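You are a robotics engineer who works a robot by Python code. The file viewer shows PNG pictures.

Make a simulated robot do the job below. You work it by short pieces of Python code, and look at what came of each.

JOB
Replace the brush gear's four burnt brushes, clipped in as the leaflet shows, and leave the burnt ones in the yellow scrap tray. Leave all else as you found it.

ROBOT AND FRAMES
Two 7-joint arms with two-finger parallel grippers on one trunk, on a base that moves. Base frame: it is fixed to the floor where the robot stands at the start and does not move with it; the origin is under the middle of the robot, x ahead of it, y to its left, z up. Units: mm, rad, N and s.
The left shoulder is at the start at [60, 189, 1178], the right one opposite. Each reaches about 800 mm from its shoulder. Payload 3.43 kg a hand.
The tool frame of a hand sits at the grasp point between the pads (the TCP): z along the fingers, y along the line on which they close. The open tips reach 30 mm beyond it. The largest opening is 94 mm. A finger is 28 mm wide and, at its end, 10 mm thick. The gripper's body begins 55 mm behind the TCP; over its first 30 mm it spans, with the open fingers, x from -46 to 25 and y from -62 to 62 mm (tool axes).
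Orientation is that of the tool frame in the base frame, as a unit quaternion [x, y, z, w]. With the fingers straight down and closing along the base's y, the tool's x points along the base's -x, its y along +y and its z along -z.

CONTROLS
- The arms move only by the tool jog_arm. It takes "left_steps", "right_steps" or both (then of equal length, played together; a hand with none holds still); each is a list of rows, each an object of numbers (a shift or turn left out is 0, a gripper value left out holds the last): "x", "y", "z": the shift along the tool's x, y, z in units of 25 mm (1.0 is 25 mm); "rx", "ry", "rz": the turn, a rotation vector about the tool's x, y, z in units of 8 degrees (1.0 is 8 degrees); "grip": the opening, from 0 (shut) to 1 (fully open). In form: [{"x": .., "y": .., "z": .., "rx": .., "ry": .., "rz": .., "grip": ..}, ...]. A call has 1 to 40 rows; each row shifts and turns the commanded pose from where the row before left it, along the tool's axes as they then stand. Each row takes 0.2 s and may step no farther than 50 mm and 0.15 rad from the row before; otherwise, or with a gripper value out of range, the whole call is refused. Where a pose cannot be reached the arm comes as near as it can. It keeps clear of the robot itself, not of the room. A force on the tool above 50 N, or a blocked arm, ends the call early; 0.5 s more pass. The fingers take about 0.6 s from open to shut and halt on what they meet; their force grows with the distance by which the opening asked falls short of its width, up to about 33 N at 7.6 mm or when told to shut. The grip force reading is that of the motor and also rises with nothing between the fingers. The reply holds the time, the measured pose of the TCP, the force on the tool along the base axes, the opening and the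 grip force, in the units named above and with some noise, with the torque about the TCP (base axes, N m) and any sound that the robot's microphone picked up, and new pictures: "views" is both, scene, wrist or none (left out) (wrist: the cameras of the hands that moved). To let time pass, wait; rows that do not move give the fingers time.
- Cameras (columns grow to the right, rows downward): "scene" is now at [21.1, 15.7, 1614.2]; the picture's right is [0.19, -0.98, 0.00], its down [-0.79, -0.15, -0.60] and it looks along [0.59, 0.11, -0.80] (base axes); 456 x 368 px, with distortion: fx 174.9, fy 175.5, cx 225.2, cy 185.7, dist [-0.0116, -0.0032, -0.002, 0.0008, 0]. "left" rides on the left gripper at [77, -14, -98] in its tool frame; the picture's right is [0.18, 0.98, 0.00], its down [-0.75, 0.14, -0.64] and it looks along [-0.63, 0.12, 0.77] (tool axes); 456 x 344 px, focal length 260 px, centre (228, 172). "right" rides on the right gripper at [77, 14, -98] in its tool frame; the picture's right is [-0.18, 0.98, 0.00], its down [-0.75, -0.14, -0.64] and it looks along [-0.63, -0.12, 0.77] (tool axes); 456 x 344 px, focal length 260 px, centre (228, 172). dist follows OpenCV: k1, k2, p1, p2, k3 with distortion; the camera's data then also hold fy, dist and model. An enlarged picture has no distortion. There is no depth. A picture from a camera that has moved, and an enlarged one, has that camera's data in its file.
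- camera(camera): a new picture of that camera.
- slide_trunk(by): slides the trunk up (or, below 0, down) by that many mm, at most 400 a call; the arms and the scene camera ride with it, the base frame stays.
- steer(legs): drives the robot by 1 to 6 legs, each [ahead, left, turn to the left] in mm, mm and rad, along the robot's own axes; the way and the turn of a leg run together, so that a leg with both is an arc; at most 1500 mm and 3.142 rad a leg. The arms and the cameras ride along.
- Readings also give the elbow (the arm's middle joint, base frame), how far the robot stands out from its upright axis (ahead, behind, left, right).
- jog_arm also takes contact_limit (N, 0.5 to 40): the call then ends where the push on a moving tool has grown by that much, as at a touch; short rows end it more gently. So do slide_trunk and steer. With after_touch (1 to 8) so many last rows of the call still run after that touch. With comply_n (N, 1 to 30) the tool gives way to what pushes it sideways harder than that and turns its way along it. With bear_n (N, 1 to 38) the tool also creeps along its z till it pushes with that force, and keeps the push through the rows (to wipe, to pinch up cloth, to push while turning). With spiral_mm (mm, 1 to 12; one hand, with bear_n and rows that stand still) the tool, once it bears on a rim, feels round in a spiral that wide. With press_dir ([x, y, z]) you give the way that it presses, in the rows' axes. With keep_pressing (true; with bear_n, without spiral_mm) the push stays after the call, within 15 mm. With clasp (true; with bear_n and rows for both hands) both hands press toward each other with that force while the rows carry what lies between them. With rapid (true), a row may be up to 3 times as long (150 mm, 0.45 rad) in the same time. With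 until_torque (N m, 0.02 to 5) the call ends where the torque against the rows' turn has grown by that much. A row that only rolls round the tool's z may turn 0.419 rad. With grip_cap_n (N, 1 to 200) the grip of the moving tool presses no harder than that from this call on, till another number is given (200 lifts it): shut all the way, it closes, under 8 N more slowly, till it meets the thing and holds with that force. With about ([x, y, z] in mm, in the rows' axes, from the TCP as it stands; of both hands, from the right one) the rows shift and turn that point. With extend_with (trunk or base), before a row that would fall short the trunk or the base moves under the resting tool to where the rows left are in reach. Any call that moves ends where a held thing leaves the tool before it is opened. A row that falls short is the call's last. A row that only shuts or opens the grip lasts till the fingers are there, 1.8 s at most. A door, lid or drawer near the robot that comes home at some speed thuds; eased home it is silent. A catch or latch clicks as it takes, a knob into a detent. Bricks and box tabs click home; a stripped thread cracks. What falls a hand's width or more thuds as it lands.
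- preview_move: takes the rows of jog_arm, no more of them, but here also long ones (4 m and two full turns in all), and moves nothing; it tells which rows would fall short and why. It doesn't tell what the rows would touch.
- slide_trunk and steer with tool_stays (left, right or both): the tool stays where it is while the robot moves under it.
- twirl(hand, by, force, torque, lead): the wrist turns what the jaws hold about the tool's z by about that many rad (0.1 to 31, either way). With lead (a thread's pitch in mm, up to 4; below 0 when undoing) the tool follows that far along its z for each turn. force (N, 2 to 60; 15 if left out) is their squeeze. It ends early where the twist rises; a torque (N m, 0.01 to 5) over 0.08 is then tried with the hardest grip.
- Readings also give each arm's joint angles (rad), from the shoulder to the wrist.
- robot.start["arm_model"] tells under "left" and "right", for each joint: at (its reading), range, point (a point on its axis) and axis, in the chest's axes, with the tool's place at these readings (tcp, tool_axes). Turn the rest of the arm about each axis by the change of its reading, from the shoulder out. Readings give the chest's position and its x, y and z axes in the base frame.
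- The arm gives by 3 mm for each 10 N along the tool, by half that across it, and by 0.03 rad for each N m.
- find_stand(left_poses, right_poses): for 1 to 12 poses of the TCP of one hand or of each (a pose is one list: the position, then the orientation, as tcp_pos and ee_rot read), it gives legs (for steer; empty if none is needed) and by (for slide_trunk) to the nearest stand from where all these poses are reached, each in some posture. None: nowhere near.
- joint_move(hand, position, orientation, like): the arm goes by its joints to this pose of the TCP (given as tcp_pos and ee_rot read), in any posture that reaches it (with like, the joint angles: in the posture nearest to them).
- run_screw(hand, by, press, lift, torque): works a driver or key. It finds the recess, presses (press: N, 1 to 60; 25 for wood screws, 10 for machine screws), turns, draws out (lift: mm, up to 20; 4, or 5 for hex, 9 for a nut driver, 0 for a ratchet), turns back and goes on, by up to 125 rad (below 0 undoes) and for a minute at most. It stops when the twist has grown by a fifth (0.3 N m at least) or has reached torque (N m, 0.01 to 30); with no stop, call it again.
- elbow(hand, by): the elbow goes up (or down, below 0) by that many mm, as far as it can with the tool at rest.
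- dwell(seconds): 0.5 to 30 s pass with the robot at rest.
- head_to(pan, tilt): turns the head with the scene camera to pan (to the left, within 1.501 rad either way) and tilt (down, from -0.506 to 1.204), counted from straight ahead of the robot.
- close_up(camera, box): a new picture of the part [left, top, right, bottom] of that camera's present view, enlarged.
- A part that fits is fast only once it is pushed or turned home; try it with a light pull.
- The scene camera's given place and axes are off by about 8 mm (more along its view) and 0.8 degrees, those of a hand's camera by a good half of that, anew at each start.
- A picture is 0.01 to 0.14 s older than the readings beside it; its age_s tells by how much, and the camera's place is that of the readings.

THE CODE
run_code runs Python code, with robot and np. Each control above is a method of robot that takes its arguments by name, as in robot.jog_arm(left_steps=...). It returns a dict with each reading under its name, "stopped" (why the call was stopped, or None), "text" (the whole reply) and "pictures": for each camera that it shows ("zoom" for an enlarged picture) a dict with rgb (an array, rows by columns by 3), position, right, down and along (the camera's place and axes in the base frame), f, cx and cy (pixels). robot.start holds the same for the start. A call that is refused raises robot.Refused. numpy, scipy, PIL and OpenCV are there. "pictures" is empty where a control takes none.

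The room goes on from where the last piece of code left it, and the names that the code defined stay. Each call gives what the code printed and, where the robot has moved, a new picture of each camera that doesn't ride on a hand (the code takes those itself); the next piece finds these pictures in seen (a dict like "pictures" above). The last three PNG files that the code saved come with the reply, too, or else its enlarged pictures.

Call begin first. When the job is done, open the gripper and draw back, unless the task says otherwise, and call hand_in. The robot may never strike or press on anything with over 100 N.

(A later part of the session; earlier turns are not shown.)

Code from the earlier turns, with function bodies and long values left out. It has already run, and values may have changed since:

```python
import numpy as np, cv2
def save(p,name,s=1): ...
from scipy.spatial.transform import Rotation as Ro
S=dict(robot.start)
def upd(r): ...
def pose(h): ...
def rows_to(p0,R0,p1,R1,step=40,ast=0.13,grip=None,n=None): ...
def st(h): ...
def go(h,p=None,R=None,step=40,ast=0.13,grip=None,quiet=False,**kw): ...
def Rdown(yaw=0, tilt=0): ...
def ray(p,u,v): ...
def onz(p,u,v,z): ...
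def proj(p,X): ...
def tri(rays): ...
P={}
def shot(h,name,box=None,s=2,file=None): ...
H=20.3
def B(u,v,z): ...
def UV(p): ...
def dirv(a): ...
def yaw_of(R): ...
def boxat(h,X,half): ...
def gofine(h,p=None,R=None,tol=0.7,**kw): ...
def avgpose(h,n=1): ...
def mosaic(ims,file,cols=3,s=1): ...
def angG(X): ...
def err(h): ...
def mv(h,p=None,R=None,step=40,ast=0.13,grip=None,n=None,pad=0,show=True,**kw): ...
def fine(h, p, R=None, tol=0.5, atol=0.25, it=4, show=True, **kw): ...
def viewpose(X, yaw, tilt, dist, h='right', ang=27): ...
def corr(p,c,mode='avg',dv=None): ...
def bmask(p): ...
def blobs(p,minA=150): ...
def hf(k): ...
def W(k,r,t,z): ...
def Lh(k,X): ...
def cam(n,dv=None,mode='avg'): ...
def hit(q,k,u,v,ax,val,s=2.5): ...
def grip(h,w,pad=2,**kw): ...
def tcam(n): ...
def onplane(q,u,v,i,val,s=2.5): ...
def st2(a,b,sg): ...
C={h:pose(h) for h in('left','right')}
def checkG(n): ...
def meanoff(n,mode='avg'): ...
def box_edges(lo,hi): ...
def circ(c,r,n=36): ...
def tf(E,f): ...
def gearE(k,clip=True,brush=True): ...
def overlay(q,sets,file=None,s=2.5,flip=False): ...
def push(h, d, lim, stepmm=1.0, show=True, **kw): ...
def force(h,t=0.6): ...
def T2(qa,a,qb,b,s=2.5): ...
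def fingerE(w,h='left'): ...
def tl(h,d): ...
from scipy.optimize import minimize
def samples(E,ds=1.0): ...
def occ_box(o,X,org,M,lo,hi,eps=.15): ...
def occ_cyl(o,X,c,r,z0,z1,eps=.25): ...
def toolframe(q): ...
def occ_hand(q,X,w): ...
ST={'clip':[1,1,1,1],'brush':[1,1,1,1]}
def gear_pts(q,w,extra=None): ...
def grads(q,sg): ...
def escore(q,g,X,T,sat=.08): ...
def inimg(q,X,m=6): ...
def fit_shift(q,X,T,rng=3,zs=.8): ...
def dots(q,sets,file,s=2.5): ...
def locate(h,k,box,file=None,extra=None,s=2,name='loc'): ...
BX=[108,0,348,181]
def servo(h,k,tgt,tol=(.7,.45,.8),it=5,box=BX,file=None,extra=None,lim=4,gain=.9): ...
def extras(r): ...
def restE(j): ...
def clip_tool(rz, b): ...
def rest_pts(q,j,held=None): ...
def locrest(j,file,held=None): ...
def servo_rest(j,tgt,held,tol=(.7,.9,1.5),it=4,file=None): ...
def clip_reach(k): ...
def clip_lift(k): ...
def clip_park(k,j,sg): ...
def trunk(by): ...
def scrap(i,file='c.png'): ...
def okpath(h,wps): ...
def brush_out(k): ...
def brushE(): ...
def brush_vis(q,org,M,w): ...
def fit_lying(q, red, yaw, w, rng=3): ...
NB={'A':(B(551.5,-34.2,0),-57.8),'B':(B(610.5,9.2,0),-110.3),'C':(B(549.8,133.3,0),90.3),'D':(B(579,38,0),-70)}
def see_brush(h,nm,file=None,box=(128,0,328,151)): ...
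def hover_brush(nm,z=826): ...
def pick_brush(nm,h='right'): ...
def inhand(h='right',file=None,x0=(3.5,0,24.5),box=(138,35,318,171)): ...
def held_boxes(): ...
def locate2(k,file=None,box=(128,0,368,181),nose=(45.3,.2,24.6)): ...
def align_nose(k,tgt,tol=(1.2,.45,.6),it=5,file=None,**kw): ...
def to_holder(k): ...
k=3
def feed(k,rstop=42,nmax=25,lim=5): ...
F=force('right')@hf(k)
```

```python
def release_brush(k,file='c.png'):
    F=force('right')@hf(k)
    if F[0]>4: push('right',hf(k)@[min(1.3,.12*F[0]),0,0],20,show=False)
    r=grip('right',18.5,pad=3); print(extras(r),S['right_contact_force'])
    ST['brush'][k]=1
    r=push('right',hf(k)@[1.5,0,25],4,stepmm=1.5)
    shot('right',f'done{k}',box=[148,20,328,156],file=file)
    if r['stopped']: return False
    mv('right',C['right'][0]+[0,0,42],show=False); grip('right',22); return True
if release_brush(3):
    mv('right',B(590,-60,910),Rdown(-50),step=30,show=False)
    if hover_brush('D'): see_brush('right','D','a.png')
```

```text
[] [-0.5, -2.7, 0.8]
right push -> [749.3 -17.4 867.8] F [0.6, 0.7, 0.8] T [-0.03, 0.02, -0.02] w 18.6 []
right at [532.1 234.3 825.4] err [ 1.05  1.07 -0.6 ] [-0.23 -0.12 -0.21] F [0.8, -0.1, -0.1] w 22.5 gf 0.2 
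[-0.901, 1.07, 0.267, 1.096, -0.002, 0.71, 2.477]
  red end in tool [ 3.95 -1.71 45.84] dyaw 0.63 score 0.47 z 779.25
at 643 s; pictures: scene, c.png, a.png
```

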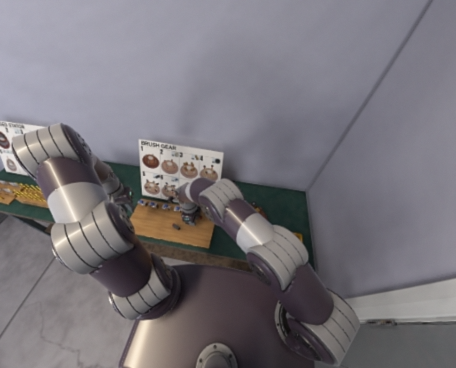

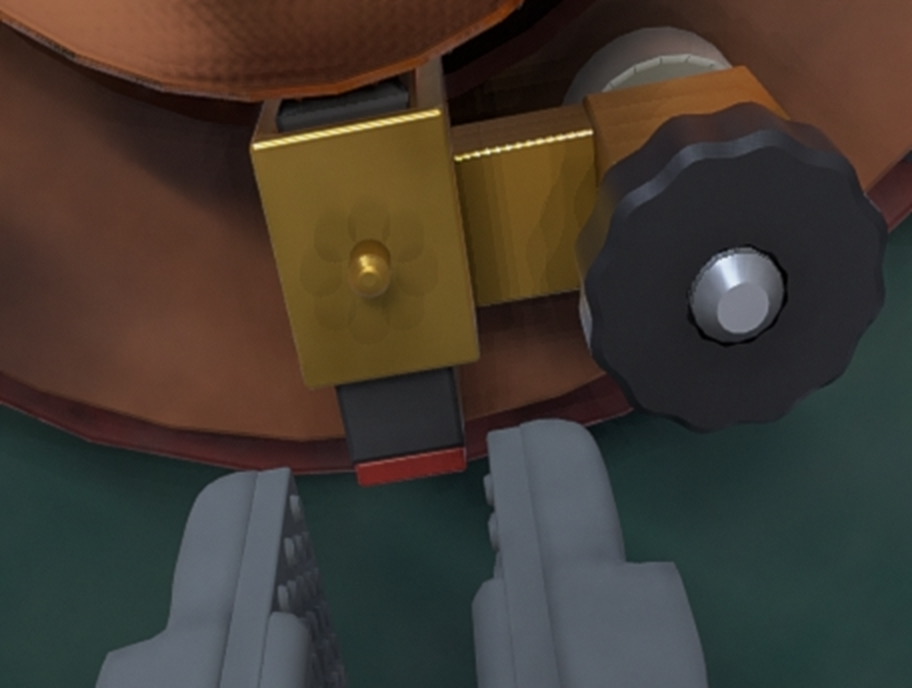

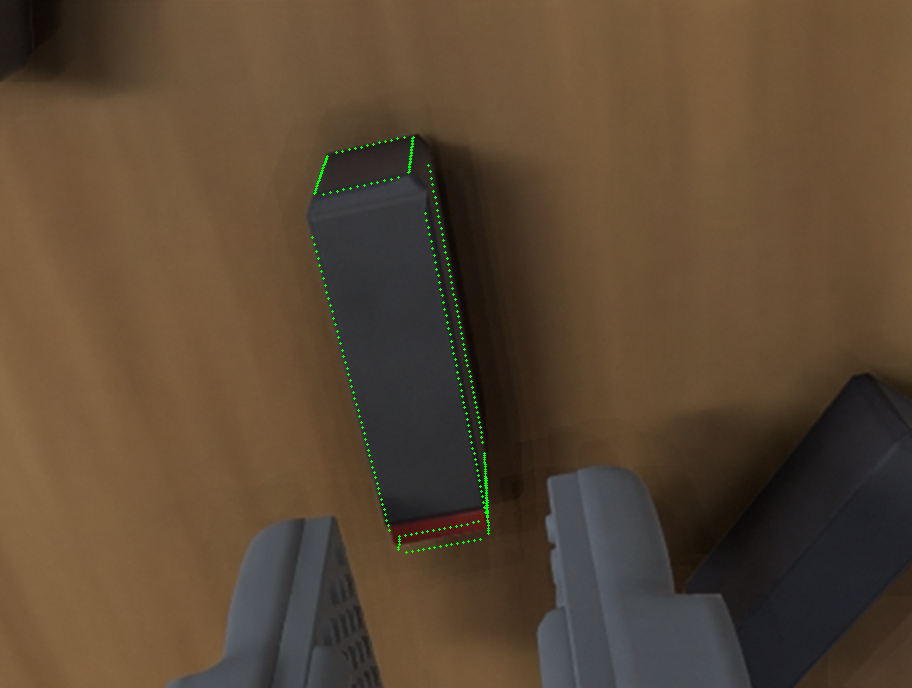

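```python
LB=41.2
def brushE():
    E=box_edges((3,-6,-10),(LB-2.3,6,10)); E=[e for e in E if not(e[0][0]==e[1][0]==LB-2.3)]
    E+=[e for e in box_edges((0,-5.7,-9.7),(3,5.7,9.7)) if e[0][0]==e[1][0]==0]
    E+=[e for e in box_edges((0,-4.8,-8.8),(LB,4.8,8.8)) if e[0][0]==e[1][0]==LB]
    return E
BS,BT=samples(brushE(),.7)
def brush_vis(q,org,M,w):
    X=org+BS@M.T; o=q['position']
    m=occ_box(o,X,org,M,(3,-6,-10),(LB-2.3,6,10),eps=.05)|occ_box(o,X,org,M,(0,-5.7,-9.7),(3,5.7,9.7),eps=.05)|occ_box(o,X,org,M,(3,-4.8,-8.8),(LB,4.8,8.8),eps=.05)|occ_hand(q,X,w)
    return ~m&inimg(q,X)
def fit_lying(q,red,yaw,w,rng=3):
    def pz(x): return np.array([red[0]+x[0],red[1]+x[1],778.1]),Ro.from_euler('z',yaw+180+x[2],degrees=True).as_matrix()
    x=np.zeros(3); v=brush_vis(q,*pz(x),w); Xs,Ts=BS[v],BT[v]
    def sc(x,g): o,M=pz(x); return escore(q,g,o+Xs@M.T,Ts@M.T,sat=.12)
    g=grads(q,2.5)
    best=max((sc([a,b,c],g),a,b,c) for a in np.arange(-rng,rng+.1,.6) for b in np.arange(-rng,rng+.1,.6) for c in(-4,-2,-1,0,1,2,4))
    x=np.array(best[1:],float); g=grads(q,1.3)
    s=minimize(lambda x:-sc(x,g),x,method='Nelder-Mead',options=dict(initial_simplex=x+np.r_[np.zeros((1,3)),np.eye(3)*.5],xatol=.02,fatol=1e-4))
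    o,M=pz(s.x); return o,yaw+s.x[2],o+Xs@M.T,-s.fun
def pick_brush(nm,h='right'):
    t,dy=see_brush(h,nm)
    y=yaw_of(C[h][1])+dy
    mv(h,C[h][0]+tl(h,[t[0]-3.5,t[1],0]),Rdown(y),show=False,pad=1)
    r=push(h,[0,0,-(t[2]-26)],4,stepmm=1.5); upd(robot.dwell(seconds=.5))
    if r['stopped']: return False
    for i in range(3):
        t,dy=see_brush(h,nm,'a.png',box=(128,40,328,191)); e=t-[3.5,0,24.5]
        if (np.abs(e)<[.9,.7,1]).all() or i==2: break
        push(h,tl(h,e*.8),4,show=False); upd(robot.dwell(seconds=.5))
    grip(h,0,pad=3); st(h)
    global ZB; ZB=t[2]
    push(h,[0,0,10],6,stepmm=1.5,show=False); mv(h,C[h][0]+[0,0,95],step=20,show=False); return True
if pick_brush('D'):
    o,M=inhand(file='b.png',x0=(3.5,0,ZB)); nose=o+M@[LB,0,0]; nose[2]=(ZB+nose[2])/2; nose[1]-=.2; print(nose)
    k=0
    mv('right',B(600,-100,910),Rdown(0),step=30,show=False)
    if to_holder(k): n=align_nose(k,(72,-.1,818.1),file='c.png',nose=nose)
```

```text
red end in tool [ 4.3  -1.8  46.98] dyaw 0.61 score 0.49 z 778.10
right push -> [531.2 233.7 804.7] F [0.4, -0.5, -0.3] T [0.0, -0.02, 0.01] w 22.5 []
  red end in tool [ 3.77 -0.02 27.18] dyaw 1.20 score 0.49 z 778.10
  red end in tool [ 3.54  1.21 25.28] dyaw 1.12 score 0.48 z 778.10
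  red end in tool [ 2.88  0.27 23.69] dyaw 0.94 score 0.49 z 778.10
right p [531.  234.6 802.3] z [ 0.   -0.01 -1.  ] y [ 0.94  0.35 -0.  ] F [0.6, -0.4, 0.2] T [0.02, 0.0, -0.03] w 11.3 gf 33.5 stop None
  in hand: red end [ 3.15 -0.72 23.52] yaw,pitch [ 1.14 -0.05] nose [44.35  0.09 23.55] score 0.55
[44.35 -0.11 23.62]
right at [724.6 126.6 865.7] err [1.33 0.43 0.7 ] [-0.07 -0.32 -0.26] F [0.6, -0.8, -0.1] w 11.3 gf 33.2 
right push -> [722.5 126.1 842.8] F [-0.7, -0.3, -0.9] T [0.03, 0.0, -0.01] w 11.3 []
  nose (r,t,z) [ 75.87   0.64 819.18] TCP [120.16   0.71 842.89] shift [-1.76 -0.13  0.02] score 0.77 99 yaw err -0.19 lean [ 0.12 -0.28]
  nose (r,t,z) [ 73.68  -1.28 818.46] TCP [118.01  -1.21 842.1 ] shift [-2.05 -0.12 -0.11] score 0.77 109 yaw err -0.22 lean [ 0.03 -0.3 ]
  nose (r,t,z) [ 72.66  -1.01 818.86] TCP [116.98  -0.93 842.51] shift [-1.68  0.27  0.16] score 0.77 111 yaw err -0.20 lean [ 0.05 -0.31]
  nose (r,t,z) [ 72.01   0.13 817.96] TCP [116.34   0.17 841.6 ] shift [-1.5   0.39 -0.13] score 0.77 114 yaw err -0.20 lean [ 0.04 -0.22]
at 670 s; pictures: scene, a.png, b.png, c.png
```

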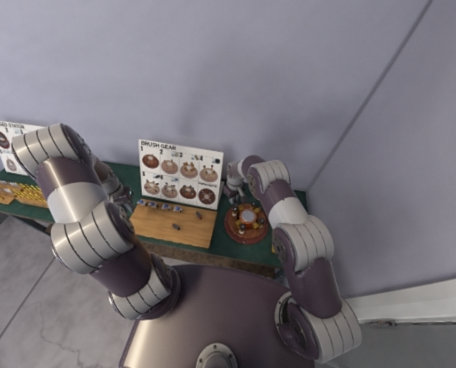

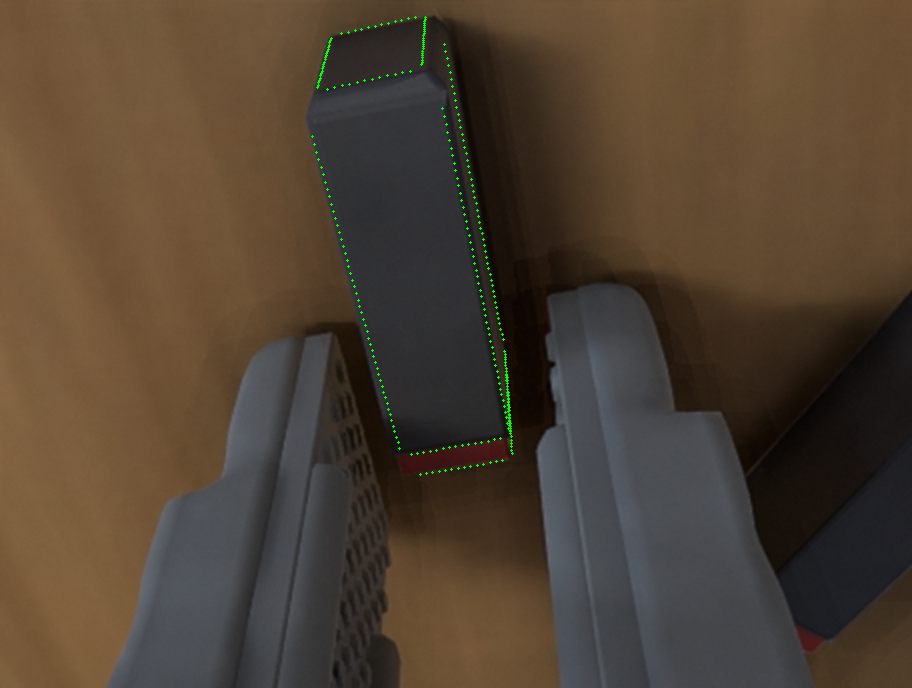

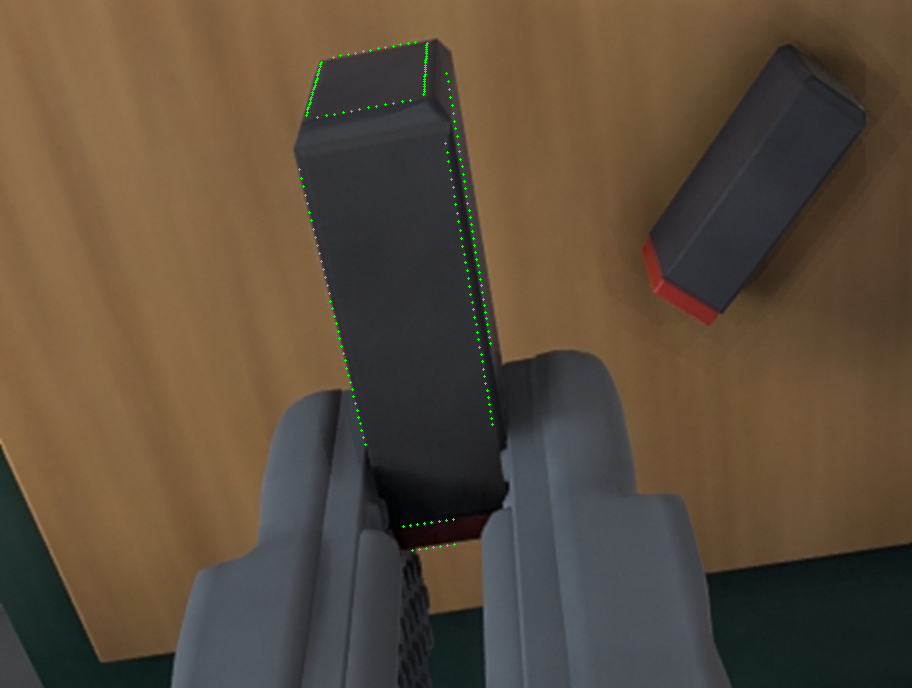

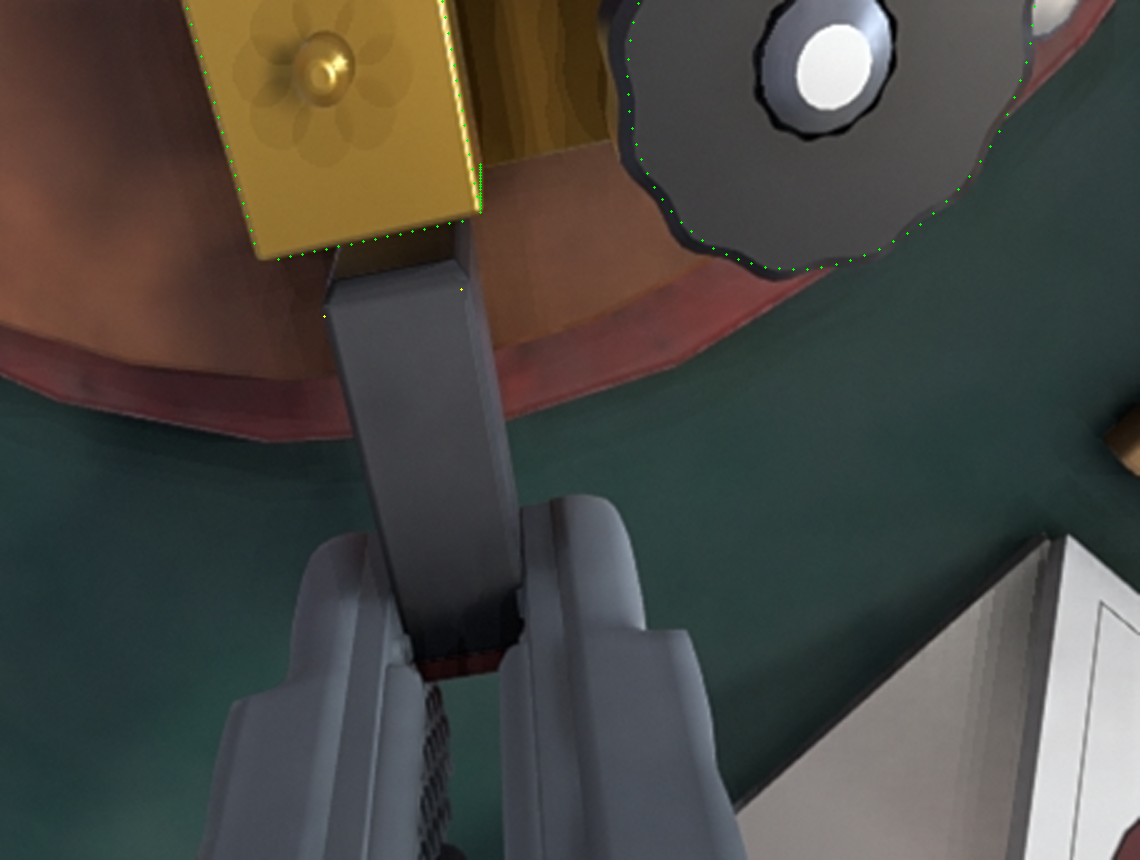

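```python
def feed(k,nose,rstop=44,nmax=25,lim=5):
    F=force('right')@hf(k); stall=0; n=locate2(k,nose=nose)
    for i in range(nmax):
        c=np.array([0,.22*F[1] if abs(F[1])>1 else 0,.3*F[2] if abs(F[2])>1 else 0]); c=np.clip(c,-1,1)
        if np.abs(c).max()>.5: push('right',hf(k)@c,10,show=False); c=c*0
        dd=min(2.5 if n[0]>62 else 4.5,n[0]-rstop)
        r=push('right',hf(k)@(np.array([-dd,0,0])+c),lim,stepmm=.5,show=False); F=force('right')@hf(k)
        n0=n
        import io,contextlib
        with contextlib.redirect_stdout(io.StringIO()): n=locate2(k,nose=nose)
        print('   nose',n,'F',F,'stopped' if r['stopped'] else '',[e for e in extras(r) if 'heard' in e])
        stall=stall+1 if n0[0]-n[0]<.4 else 0
        if n[0]<rstop+1.2 or stall>=3: break
    return n
def home(k,nose):
    F=force('right')@hf(k); c=np.clip([0,.2*F[1],.25*F[2]],-.7,.7)
    for i in range(4):
        r=push('right',hf(k)@(np.array([-7 if i==0 else -1.8,0,0])+c),6,stepmm=.4,show=False); F=force('right')@hf(k); print('   F',F,extras(r)[1:]); c=np.clip([0,.15*F[1],.2*F[2]],-.7,.7)
        if F[0]>6: break
    n=locate2(k,'a.png',nose=nose); return n[0]<41 and F[0]>5
nose[1]=.2
n=feed(k,nose)
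if n[0]<46: print(home(k,nose))
```

```text
nose (r,t,z) [ 72.01   0.43 817.94] TCP [116.34   0.17 841.58] shift [-1.5   0.39 -0.1 ] score 0.77 114 yaw err -0.20 lean [ 0.03 -0.22]
   nose [ 70.13   0.92 817.73] F [ 0.04 -0.09  0.3 ]  []
   nose [ 67.92   0.69 818.66] F [ 0.25 -0.54  0.2 ]  []
   nose [ 65.5   -0.17 818.4 ] F [ 0.27  0.13 -0.4 ]  []
   nose [ 62.22  -0.14 817.97] F [ 0.5   0.34 -0.5 ]  []
   nose [ 59.52   0.09 818.04] F [-0.09 -1.7   0.3 ]  []
   nose [ 55.08   0.19 818.39] F [-1.05 -2.25 -0.3 ]  []
   nose [ 50.88   0.27 818.3 ] F [ 1.34 -3.13  2.5 ]  []
   nose [ 44.84   0.76 819.01] F [ 0.18 -3.    0.5 ]  []
   F [ 5.82  0.05 -0.4 ] []
   F [10.45  0.77 -3.  ] []
  nose (r,t,z) [ 39.78   0.16 818.23] TCP [ 83.8   -0.09 842.45] shift [-1.02  0.62  0.24] score 0.65 304 yaw err -0.25 lean [ 0.78 -0.34]
True
at 696 s; pictures: scene, a.png
```

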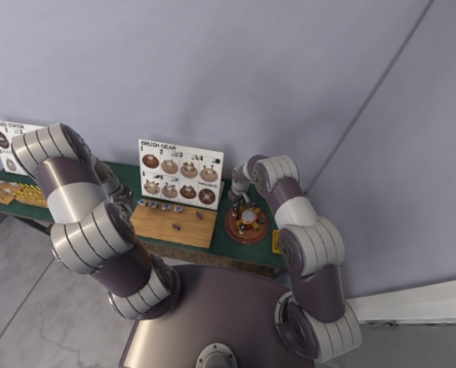

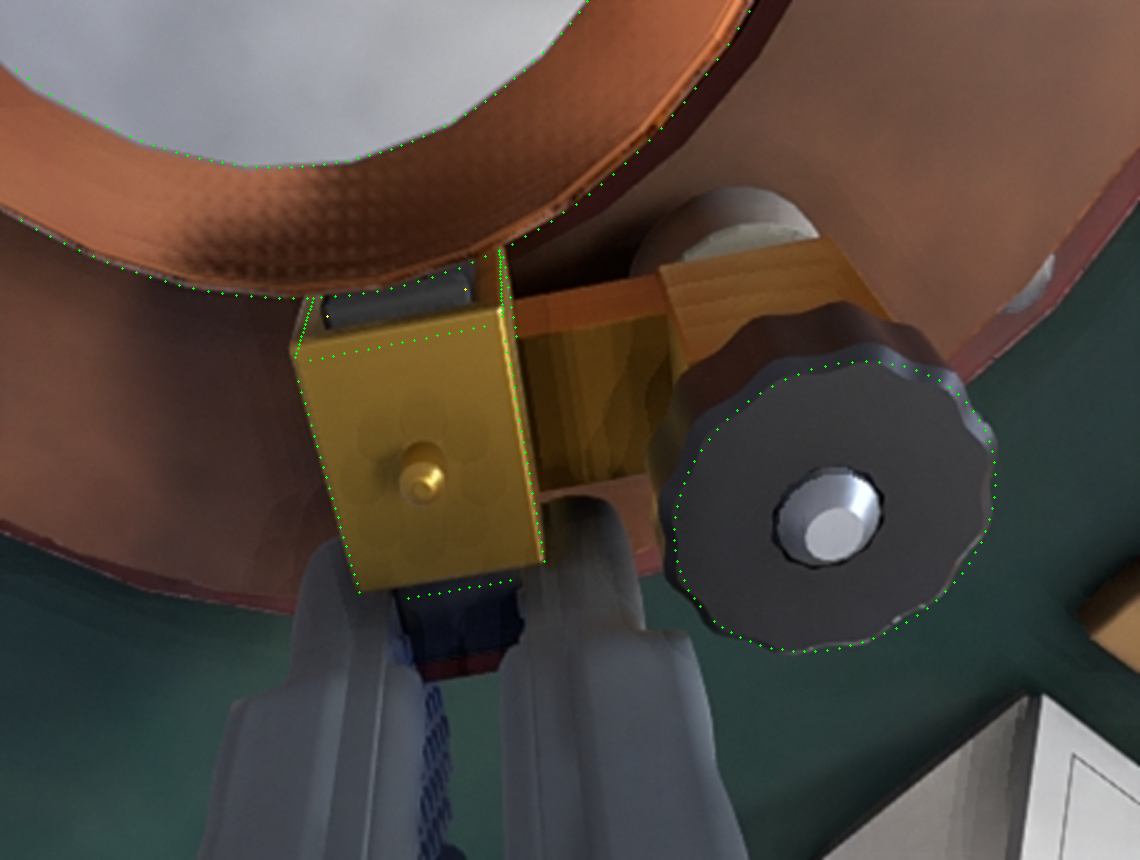

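```python
def release_brush(k,file='c.png'):
    F=force('right')@hf(k)
    if F[0]>4: push('right',hf(k)@[min(1.3,.12*F[0]),0,0],20,show=False)
    r=grip('right',16,pad=3); print(extras(r),S['right_contact_force'],S['right_grip_width'])
    ST['brush'][k]=1
    r=push('right',hf(k)@[3,0,25],4,stepmm=1.5)
    shot('right',f'done{k}',box=[148,20,328,156],file=file)
    if r['stopped']: return False
    mv('right',C['right'][0]+[0,0,42],show=False); grip('right',22); return True
if release_brush(0):
    mv('right',B(590,-330,920),Rdown(H),step=30)
    grip('left',26)
    o,y=NB['C']; mid=np.array([o[0],o[1],0])-20*dirv(y)
    mv('left',mid+[0,0,890],Rdown(y),show=False); mv('left',mid+[0,0,835],step=20,pad=3); print(S['left_joint angles'])
    see_brush('left','C','a.png',box=(128,40,328,191))
```

```text
[] [1.6, 1.1, 0.7] 16.5
right push -> [709.9  94.1 842.8] F [-0.2, 0.5, 0.8] T [-0.04, 0.0, -0.04] w 16.5 ["stopped in row 2 (right hand): the force on the tool changed by as much as was asked; the commanded pose now lies on the row's line, as far along as the tool got"]
at 700 s; pictures: scene, c.png
```

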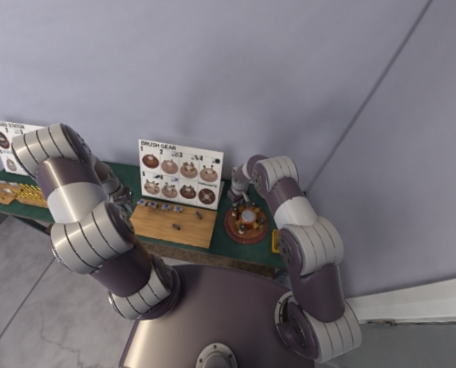

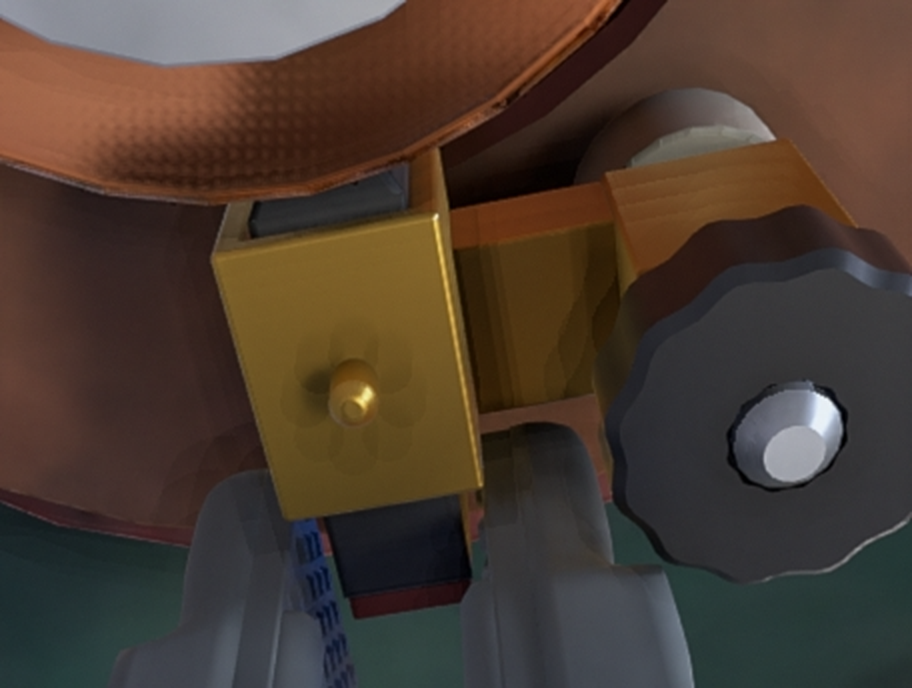

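```python
loc,q=locate('right',0,BX)
push('right',hf(0)@[2,-loc[1]*.8,0],5,stepmm=.5); upd(robot.dwell(seconds=.5)); loc,q=locate('right',0,BX)
r=push('right',hf(0)@[1,0,24],5,stepmm=1.5)
shot('right','done0',box=[148,20,328,156],file='c.png');
```

```text
seen TCP (r,t,z) [ 84.42  -0.26 842.93] reading [ 84.28  -1.37 842.8 ] shift [ 0.3  -1.19  0.23] score 0.66 341 yaw err -0.49 lean [ 0.48 -0.32]
right push -> [709.4  95.2 843.3] F [-0.1, -0.3, 1.0] T [0.01, 0.02, -0.04] w 16.5 []
  seen TCP (r,t,z) [ 86.03  -0.12 843.17] reading [ 85.03  -0.36 843.3 ] shift [-0.1  -0.82  0.2 ] score 0.65 334 yaw err -0.44 lean [ 0.57 -0.29]
right push -> [708.1  98.3 867.2] F [-0.6, 0.2, -0.3] T [0.0, 0.0, -0.03] w 16.5 []
at 706 s; pictures: scene, c.png
```

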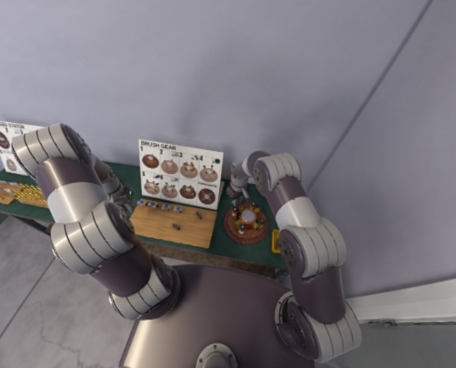

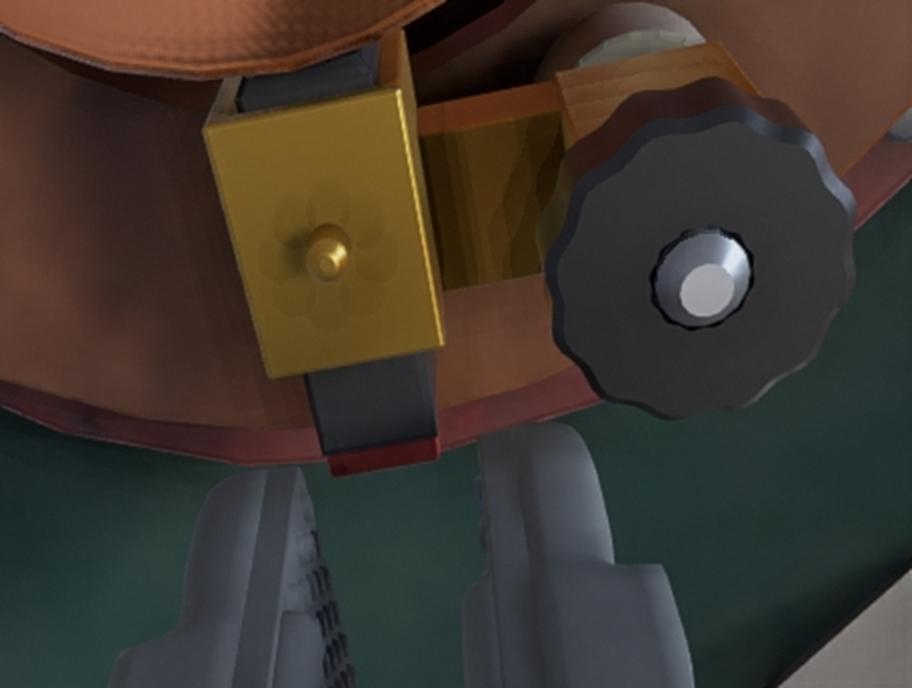

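```python
def rebase(h): upd(robot.dwell(seconds=.5)); C[h]=pose(h)
mv('right',C['right'][0]+[0,0,45],show=False); grip('right',22); rebase('right')
mv('right',B(590,-330,920),Rdown(H),step=30)
grip('left',26); rebase('left')
o,y=NB['C']; mid=np.array([o[0],o[1],0])-14*dirv(y)
mv('left',mid+[0,0,890],Rdown(y),show=False); mv('left',mid+[0,0,835],step=20,pad=3); print(S['left_joint angles'])
see_brush('left','C','a.png',box=(128,40,328,191))
```

```text
right at [ 670.4 -106.5  919.8] err [ 2.56 -1.69 -0.2 ] [ 0.36 -0.05 -0.15] F [-0.3, -1.1, 0.2] w 22.5 gf 0.0 
left at [468.3 300.5 833.9] err [-1.18 -1.27 -1.1 ] [-0.16 -0.   -0.22] F [0.0, 0.9, -1.3] w 25.9 gf 0.0 
[0.356, 0.424, 0.777, 1.813, 0.003, 0.127, 0.862]
  red end in tool [-15.43  -3.92  56.3 ] dyaw -0.76 score 0.57 z 778.10
at 715 s; pictures: scene, a.png
```

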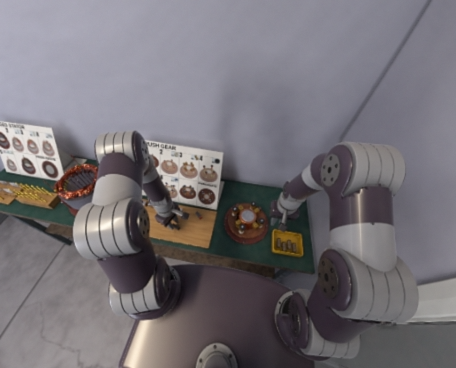

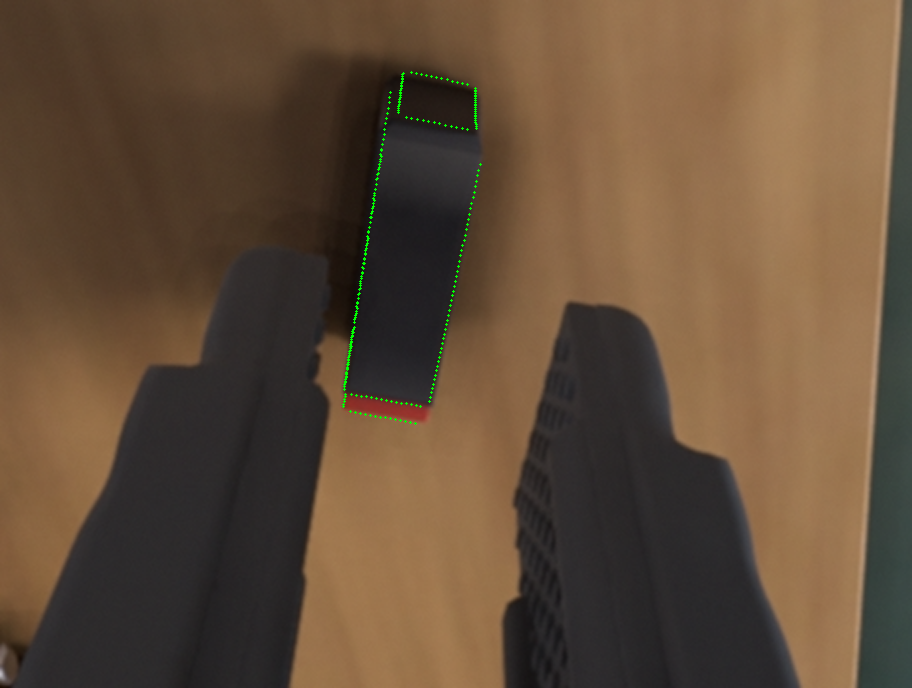

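```python
def shift_brush(nm,dest,yaw2):
    h='left'; t,dy=see_brush(h,nm,box=(128,40,328,191)); y=yaw_of(C[h][1])+dy
    mv(h,C[h][0]+tl(h,[t[0]+19,t[1],0]),Rdown(y),show=False,pad=2)
    r=push(h,[0,0,-(t[2]-25.5)],4,stepmm=1.5); upd(robot.dwell(seconds=.5))
    if r['stopped']: return False
    t,dy=see_brush(h,nm,box=(128,40,328,191))
    if abs(t[1])>1: push(h,tl(h,[0,t[1]*.8,0]),4,show=False)
    grip(h,0,pad=3); st(h); z0=pose(h)[0][2]
    if not 9<S[h+'_grip_width']<13: return False
    push(h,[0,0,10],6,stepmm=1.5,show=False); mv(h,C[h][0]+[0,0,30],step=20,show=False)
    mv(h,B(*dest,z0+40),Rdown(yaw2),step=25,show=False); mv(h,B(*dest,z0+8),step=15,pad=2)
    r=push(h,[0,0,-14],2.5,stepmm=.5)
    if not r['stopped']: return False
    grip(h,24,pad=3); push(h,[0,0,30],5,stepmm=2.5,show=False); upd(robot.dwell(seconds=.5))
    NB[nm]=(pose(h)[0]+19*dirv(yaw2),yaw2); see_brush(h,nm,'b.png' if nm=='C' else 'c.png',box=(128,40,328,191))
    mv(h,C[h][0]+[0,0,30],show=False); rebase(h); return True
if shift_brush('C',(560,-15),90):
    o,y=NB['B']; mid=np.array([o[0],o[1],0])-19*dirv(y)
    mv('left',mid+[0,0,870],Rdown(0),show=False); print(S['left_joint angles'])
    mv('left',mid+[0,0,870],Rdown(y),show=False); mv('left',mid+[0,0,835],step=20,pad=3); print(S['left_joint angles'])
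    see_brush('left','B','a.png',box=(128,40,328,191))
```

```text
red end in tool [-15.41  -3.92  56.3 ] dyaw -0.76 score 0.57 z 778.10
left push -> [472.2 298.2 804.7] F [-0.9, -0.1, -1.3] T [0.0, 0.0, 0.0] w 25.9 []
  red end in tool [-17.33   0.89  25.89] dyaw 0.02 score 0.51 z 778.10
left p [472.  298.2 804.9] z [-0. -0. -1.] y [-1.    0.01  0.  ] F [0.5, 0.6, 0.4] T [0.01, 0.01, -0.02] w 11.6 gf 32.7 stop None
left at [529.4 177.9 814.5] err [-1.02 -2.32  1.6 ] [0.08 0.24 0.16] F [-0.3, -0.7, -0.8] w 11.6 gf 33.2 
left push -> [530.  179.4 803.7] F [-0.5, 0.3, -0.4] T [0.01, 0.0, -0.02] w 11.6 ["stopped in row 16 (left hand): the force on the tool changed by as much as was asked; the commanded pose now lies on the row's line, as far along as the tool got"]
  red end in tool [-17.87  -0.77  56.33] dyaw 0.65 score 0.46 z 778.10
[0.028, 0.468, 0.637, 1.684, 0.017, 0.347, -0.398]
left at [573.1 239.5 832.9] err [-2.88  1.25 -2.1 ] [-0.16  0.03  0.03] F [0.5, -0.1, -0.3] w 24.0 gf 0.1 
[0.028, 0.562, 0.668, 1.628, 0.003, 0.283, -2.307]
  red end in tool [-19.12   4.25  55.38] dyaw 0.26 score 0.46 z 778.10
at 745 s; pictures: scene, b.png, a.png
```

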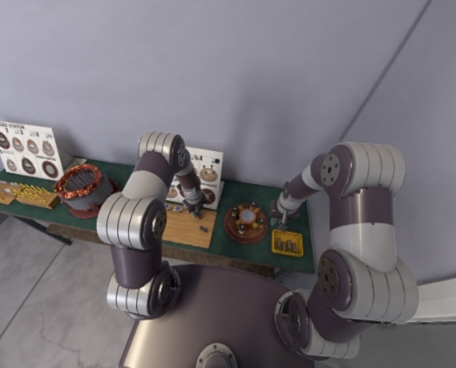

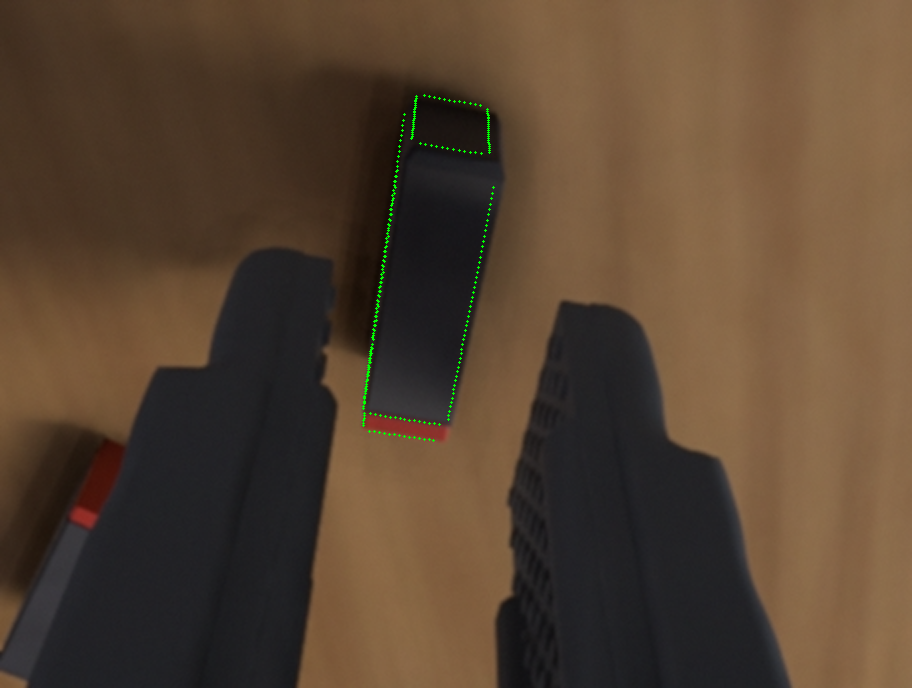

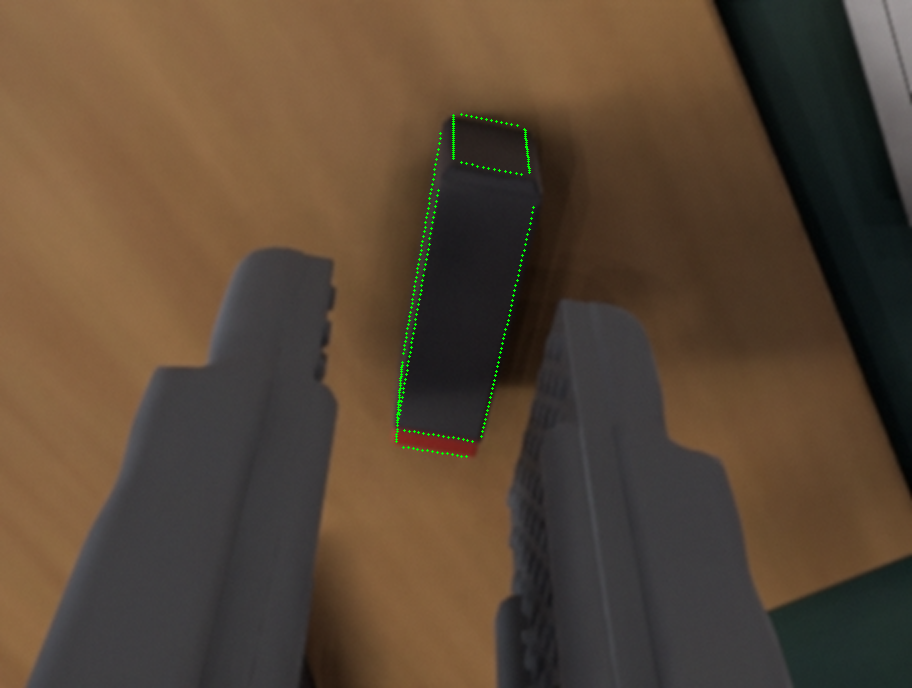

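```python
if shift_brush('B',(620,5),-60):
    mv('left',C['left'][0]+[0,0,50],show=False)
    mv('left',B(540,290,930),Rdown(H+20),show=False)
    rebase('right')
    if hover_brush('C') and pick_brush('C'):
        o,M=inhand(file='b.png',x0=(3.5,0,ZB)); nose=o+M@[LB,0,0]; nose[2]=(ZB+nose[2])/2; print(nose)
        k=1
        if to_holder(k): n=align_nose(k,(72,-.1,818.2),file='c.png',nose=nose)
```

```text
red end in tool [-19.12   4.28  55.38] dyaw 0.32 score 0.45 z 778.10
left push -> [578.  237.1 803.9] F [0.3, 0.0, -0.3] T [0.01, -0.01, -0.02] w 24.0 []
  red end in tool [-17.68  -0.95  25.59] dyaw 0.22 score 0.53 z 778.10
left p [577.7 236.9 804.2] z [ 0.01  0.   -1.  ] y [ 0.94 -0.34  0.  ] F [1.3, 0.2, 0.3] T [-0.03, 0.0, -0.03] w 11.3 gf 33.0 stop None
left at [576.6 219.4 810.8] err [-3.16 -0.39 -1.4 ] [-0.06 -0.1  -0.16] F [0.1, 0.6, -0.3] w 11.3 gf 33.6 
left push -> [577.5 219.8 804.1] F [-0.1, -0.8, -0.9] T [0.0, 0.0, 0.03] w 11.3 ["stopped in row 17 (left hand): the force on the tool changed by as much as was asked; the commanded pose now lies on the row's line, as far along as the tool got"]
  red end in tool [-17.8   -0.18  54.69] dyaw 0.61 score 0.46 z 778.10
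right at [530.6 199.8 826.9] err [0.71 0.43 0.9 ] [ 0.08 -0.24 -0.13] F [-0.5, -0.1, 0.0] w 22.5 gf 0.0 
[-0.881, 0.922, 0.394, 1.225, -0.003, 0.597, -0.346]
  red end in tool [ 2.59 -0.51 49.18] dyaw -1.56 score 0.46 z 778.10
right push -> [529.8 199.7 804.3] F [0.3, -0.1, 0.4] T [-0.03, 0.01, 0.0] w 22.5 []
  red end in tool [ 3.1   0.39 26.46] dyaw 0.31 score 0.39 z 778.10
  red end in tool [ 3.8  -0.44 24.37] dyaw 1.88 score 0.40 z 778.10
right p [530.5 201.2 802.2] z [ 0. -0. -1.] y [-1.    0.02 -0.  ] F [-0.1, -0.3, 0.8] T [0.0, 0.03, 0.01] w 11.3 gf 32.9 stop None
  in hand: red end [ 3.76  0.12 23.5 ] yaw,pitch [-0.38 -0.18] nose [44.96 -0.16 23.63] score 0.49
[44.96 -0.16 24.  ]
right at [563.   69.7 865. ] err [-2.23  1.37  0.  ] [0.02 0.11 0.08] F [-1.8, 0.5, 0.2] w 11.3 gf 33.4 
right push -> [566.5  65.8 844.1] F [-0.2, -0.1, 0.6] T [-0.01, 0.01, 0.01] w 11.3 []
  nose (r,t,z) [ 74.08   0.99 819.33] TCP [118.99   1.22 843.42] shift [-2.62  0.51  0.26] score 0.68 107 yaw err 0.09 lean [0.12 0.01]
  nose (r,t,z) [ 72.69   0.14 818.61] TCP [117.59   0.38 842.7 ] shift [-2.19 -0.05  1.  ] score 0.67 111 yaw err 0.08 lean [ 0.13 -0.03]
at 797 s; pictures: scene, a.png, b.png, c.png
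```

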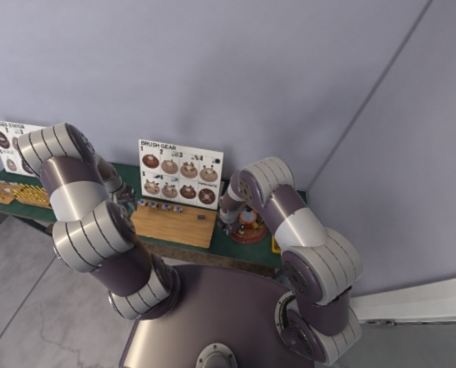

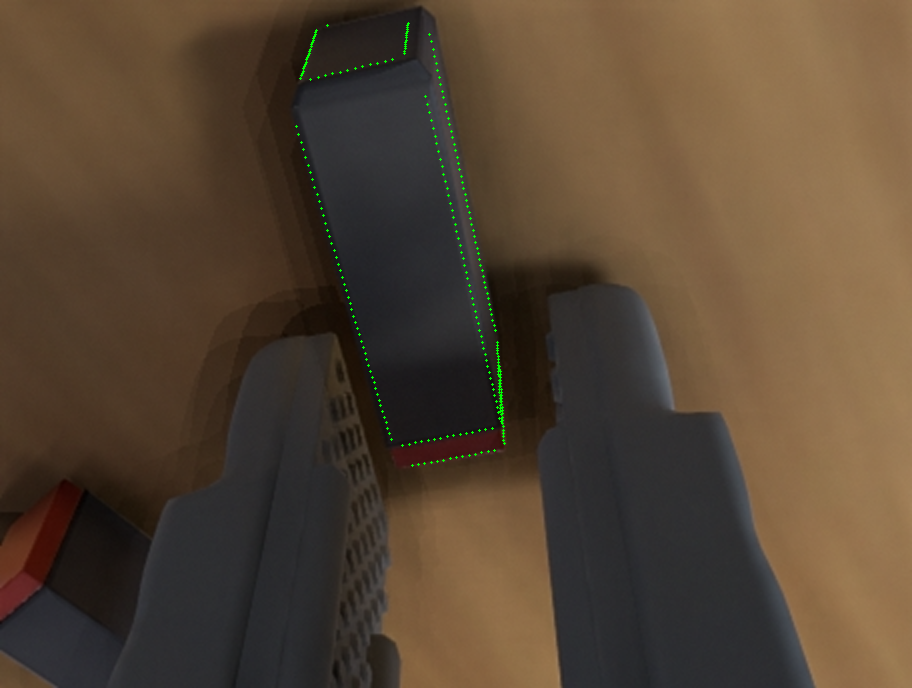

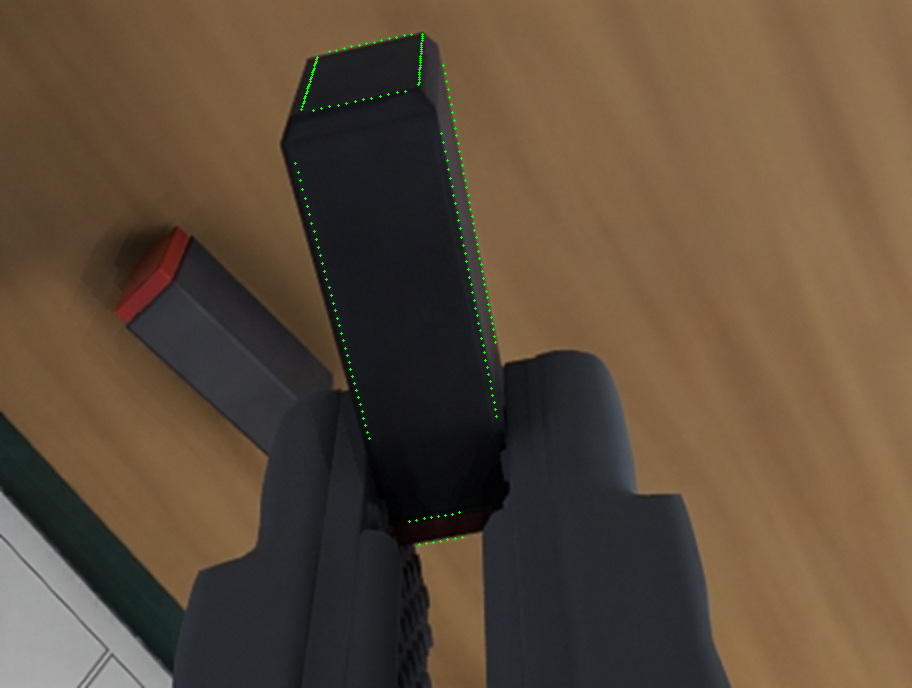

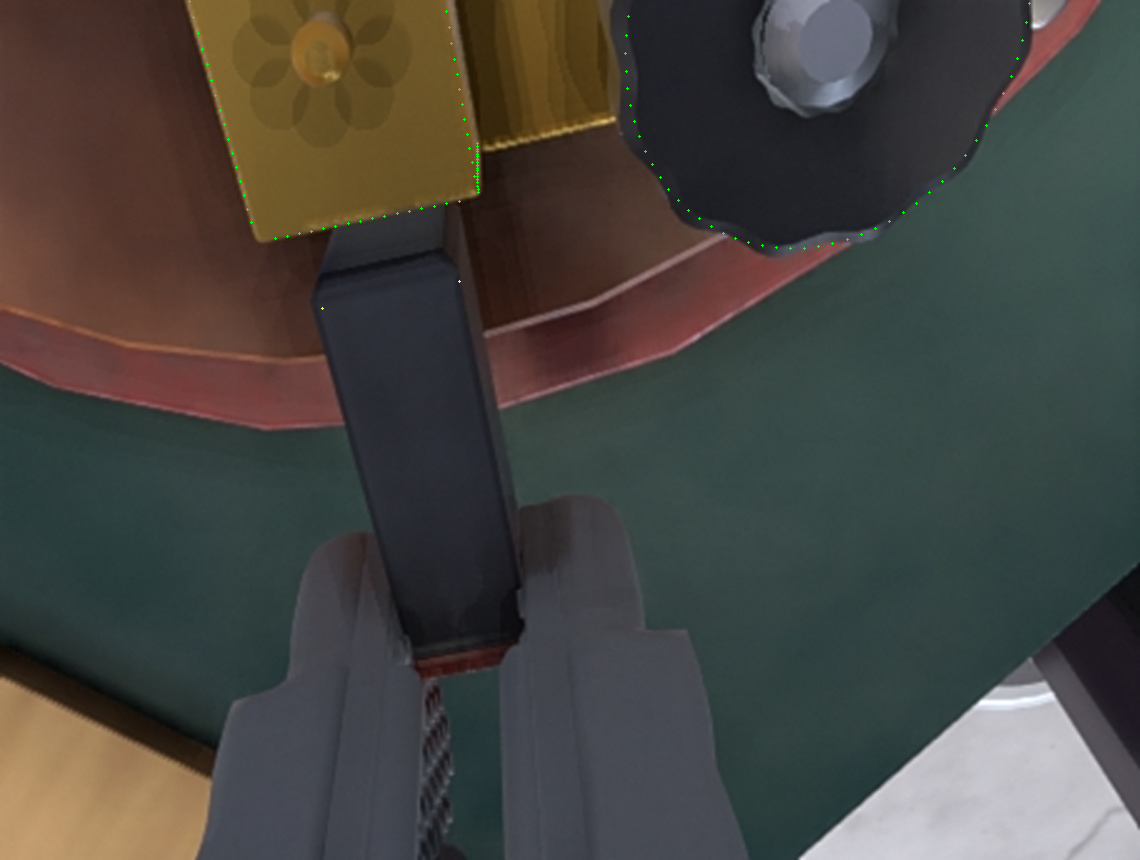

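```python
def release_brush(k,file='c.png'):
    F=force('right')@hf(k)
    if F[0]>4: push('right',hf(k)@[min(1.6,.15*F[0]),0,0],20,show=False)
    r=grip('right',17,pad=3); print(extras(r),S['right_contact_force'],S['right_grip_width'])
    ST['brush'][k]=1
    loc,q=locate('right',k,BX)
    push('right',hf(k)@[2.5,-loc[1]*.8,0],5,stepmm=.5,show=False)
    r=push('right',hf(k)@[1,0,24],5,stepmm=1.5)
    shot('right',f'done{k}',box=[148,20,328,156],file=file)
    if r['stopped']: return False
    mv('right',C['right'][0]+[0,0,45],show=False); grip('right',22); rebase('right'); return True
nose[1]=-.45
n=feed(k,nose)
if n[0]<46 and home(k,nose): print(release_brush(k))
```

```text
nose (r,t,z) [ 72.69  -0.13 818.6 ] TCP [117.59   0.4  842.69] shift [-2.19 -0.07  1.01] score 0.66 111 yaw err 0.08 lean [ 0.13 -0.02]
   nose [ 70.32   0.17 819.11] F [ 0.34  0.93 -0.5 ]  []
   nose [ 67.28  -0.   819.3 ] F [ 0.6   0.61 -0.1 ]  []
   nose [ 66.18  -0.55 818.46] F [ 1.36  2.29 -0.7 ]  []
   nose [ 66.33  -0.4  818.65] F [ 1.43 -0.22 -2.9 ] stopped []
   nose [ 64.59   0.18 818.14] F [-0.43 -2.4  -1.8 ]  []
   nose [ 61.98  -0.45 817.5 ] F [0.37 1.82 2.2 ]  []
   nose [ 57.75  -0.12 818.32] F [ 0.23 -1.21 -0.7 ]  []
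   nose [ 52.78  -0.38 817.96] F [-0.68 -0.2  -0.1 ]  []
   nose [ 46.08  -0.41 818.9 ] F [ 0.6   2.26 -0.5 ]  []
   nose [ 45.73  -0.35 818.9 ] F [ 0.02 -0.98 -1.4 ] stopped []
   nose [ 44.35  -0.35 818.5 ] F [ 2.72 -0.39 -1.1 ]  []
   F [ 0.71 -0.33  2.1 ] []
   F [ 1.36 -0.8  -0.8 ] []
   F [ 3.62 -3.06  1.5 ] []
   F [ 4.59 -2.28  1.1 ] []
  nose (r,t,z) [ 39.74  -0.32 818.05] TCP [ 84.66   0.31 842.12] shift [-1.37  0.3   0.11] score 0.60 305 yaw err 0.17 lean [ 0.09 -0.09]
at 831 s; pictures: scene, a.png
```

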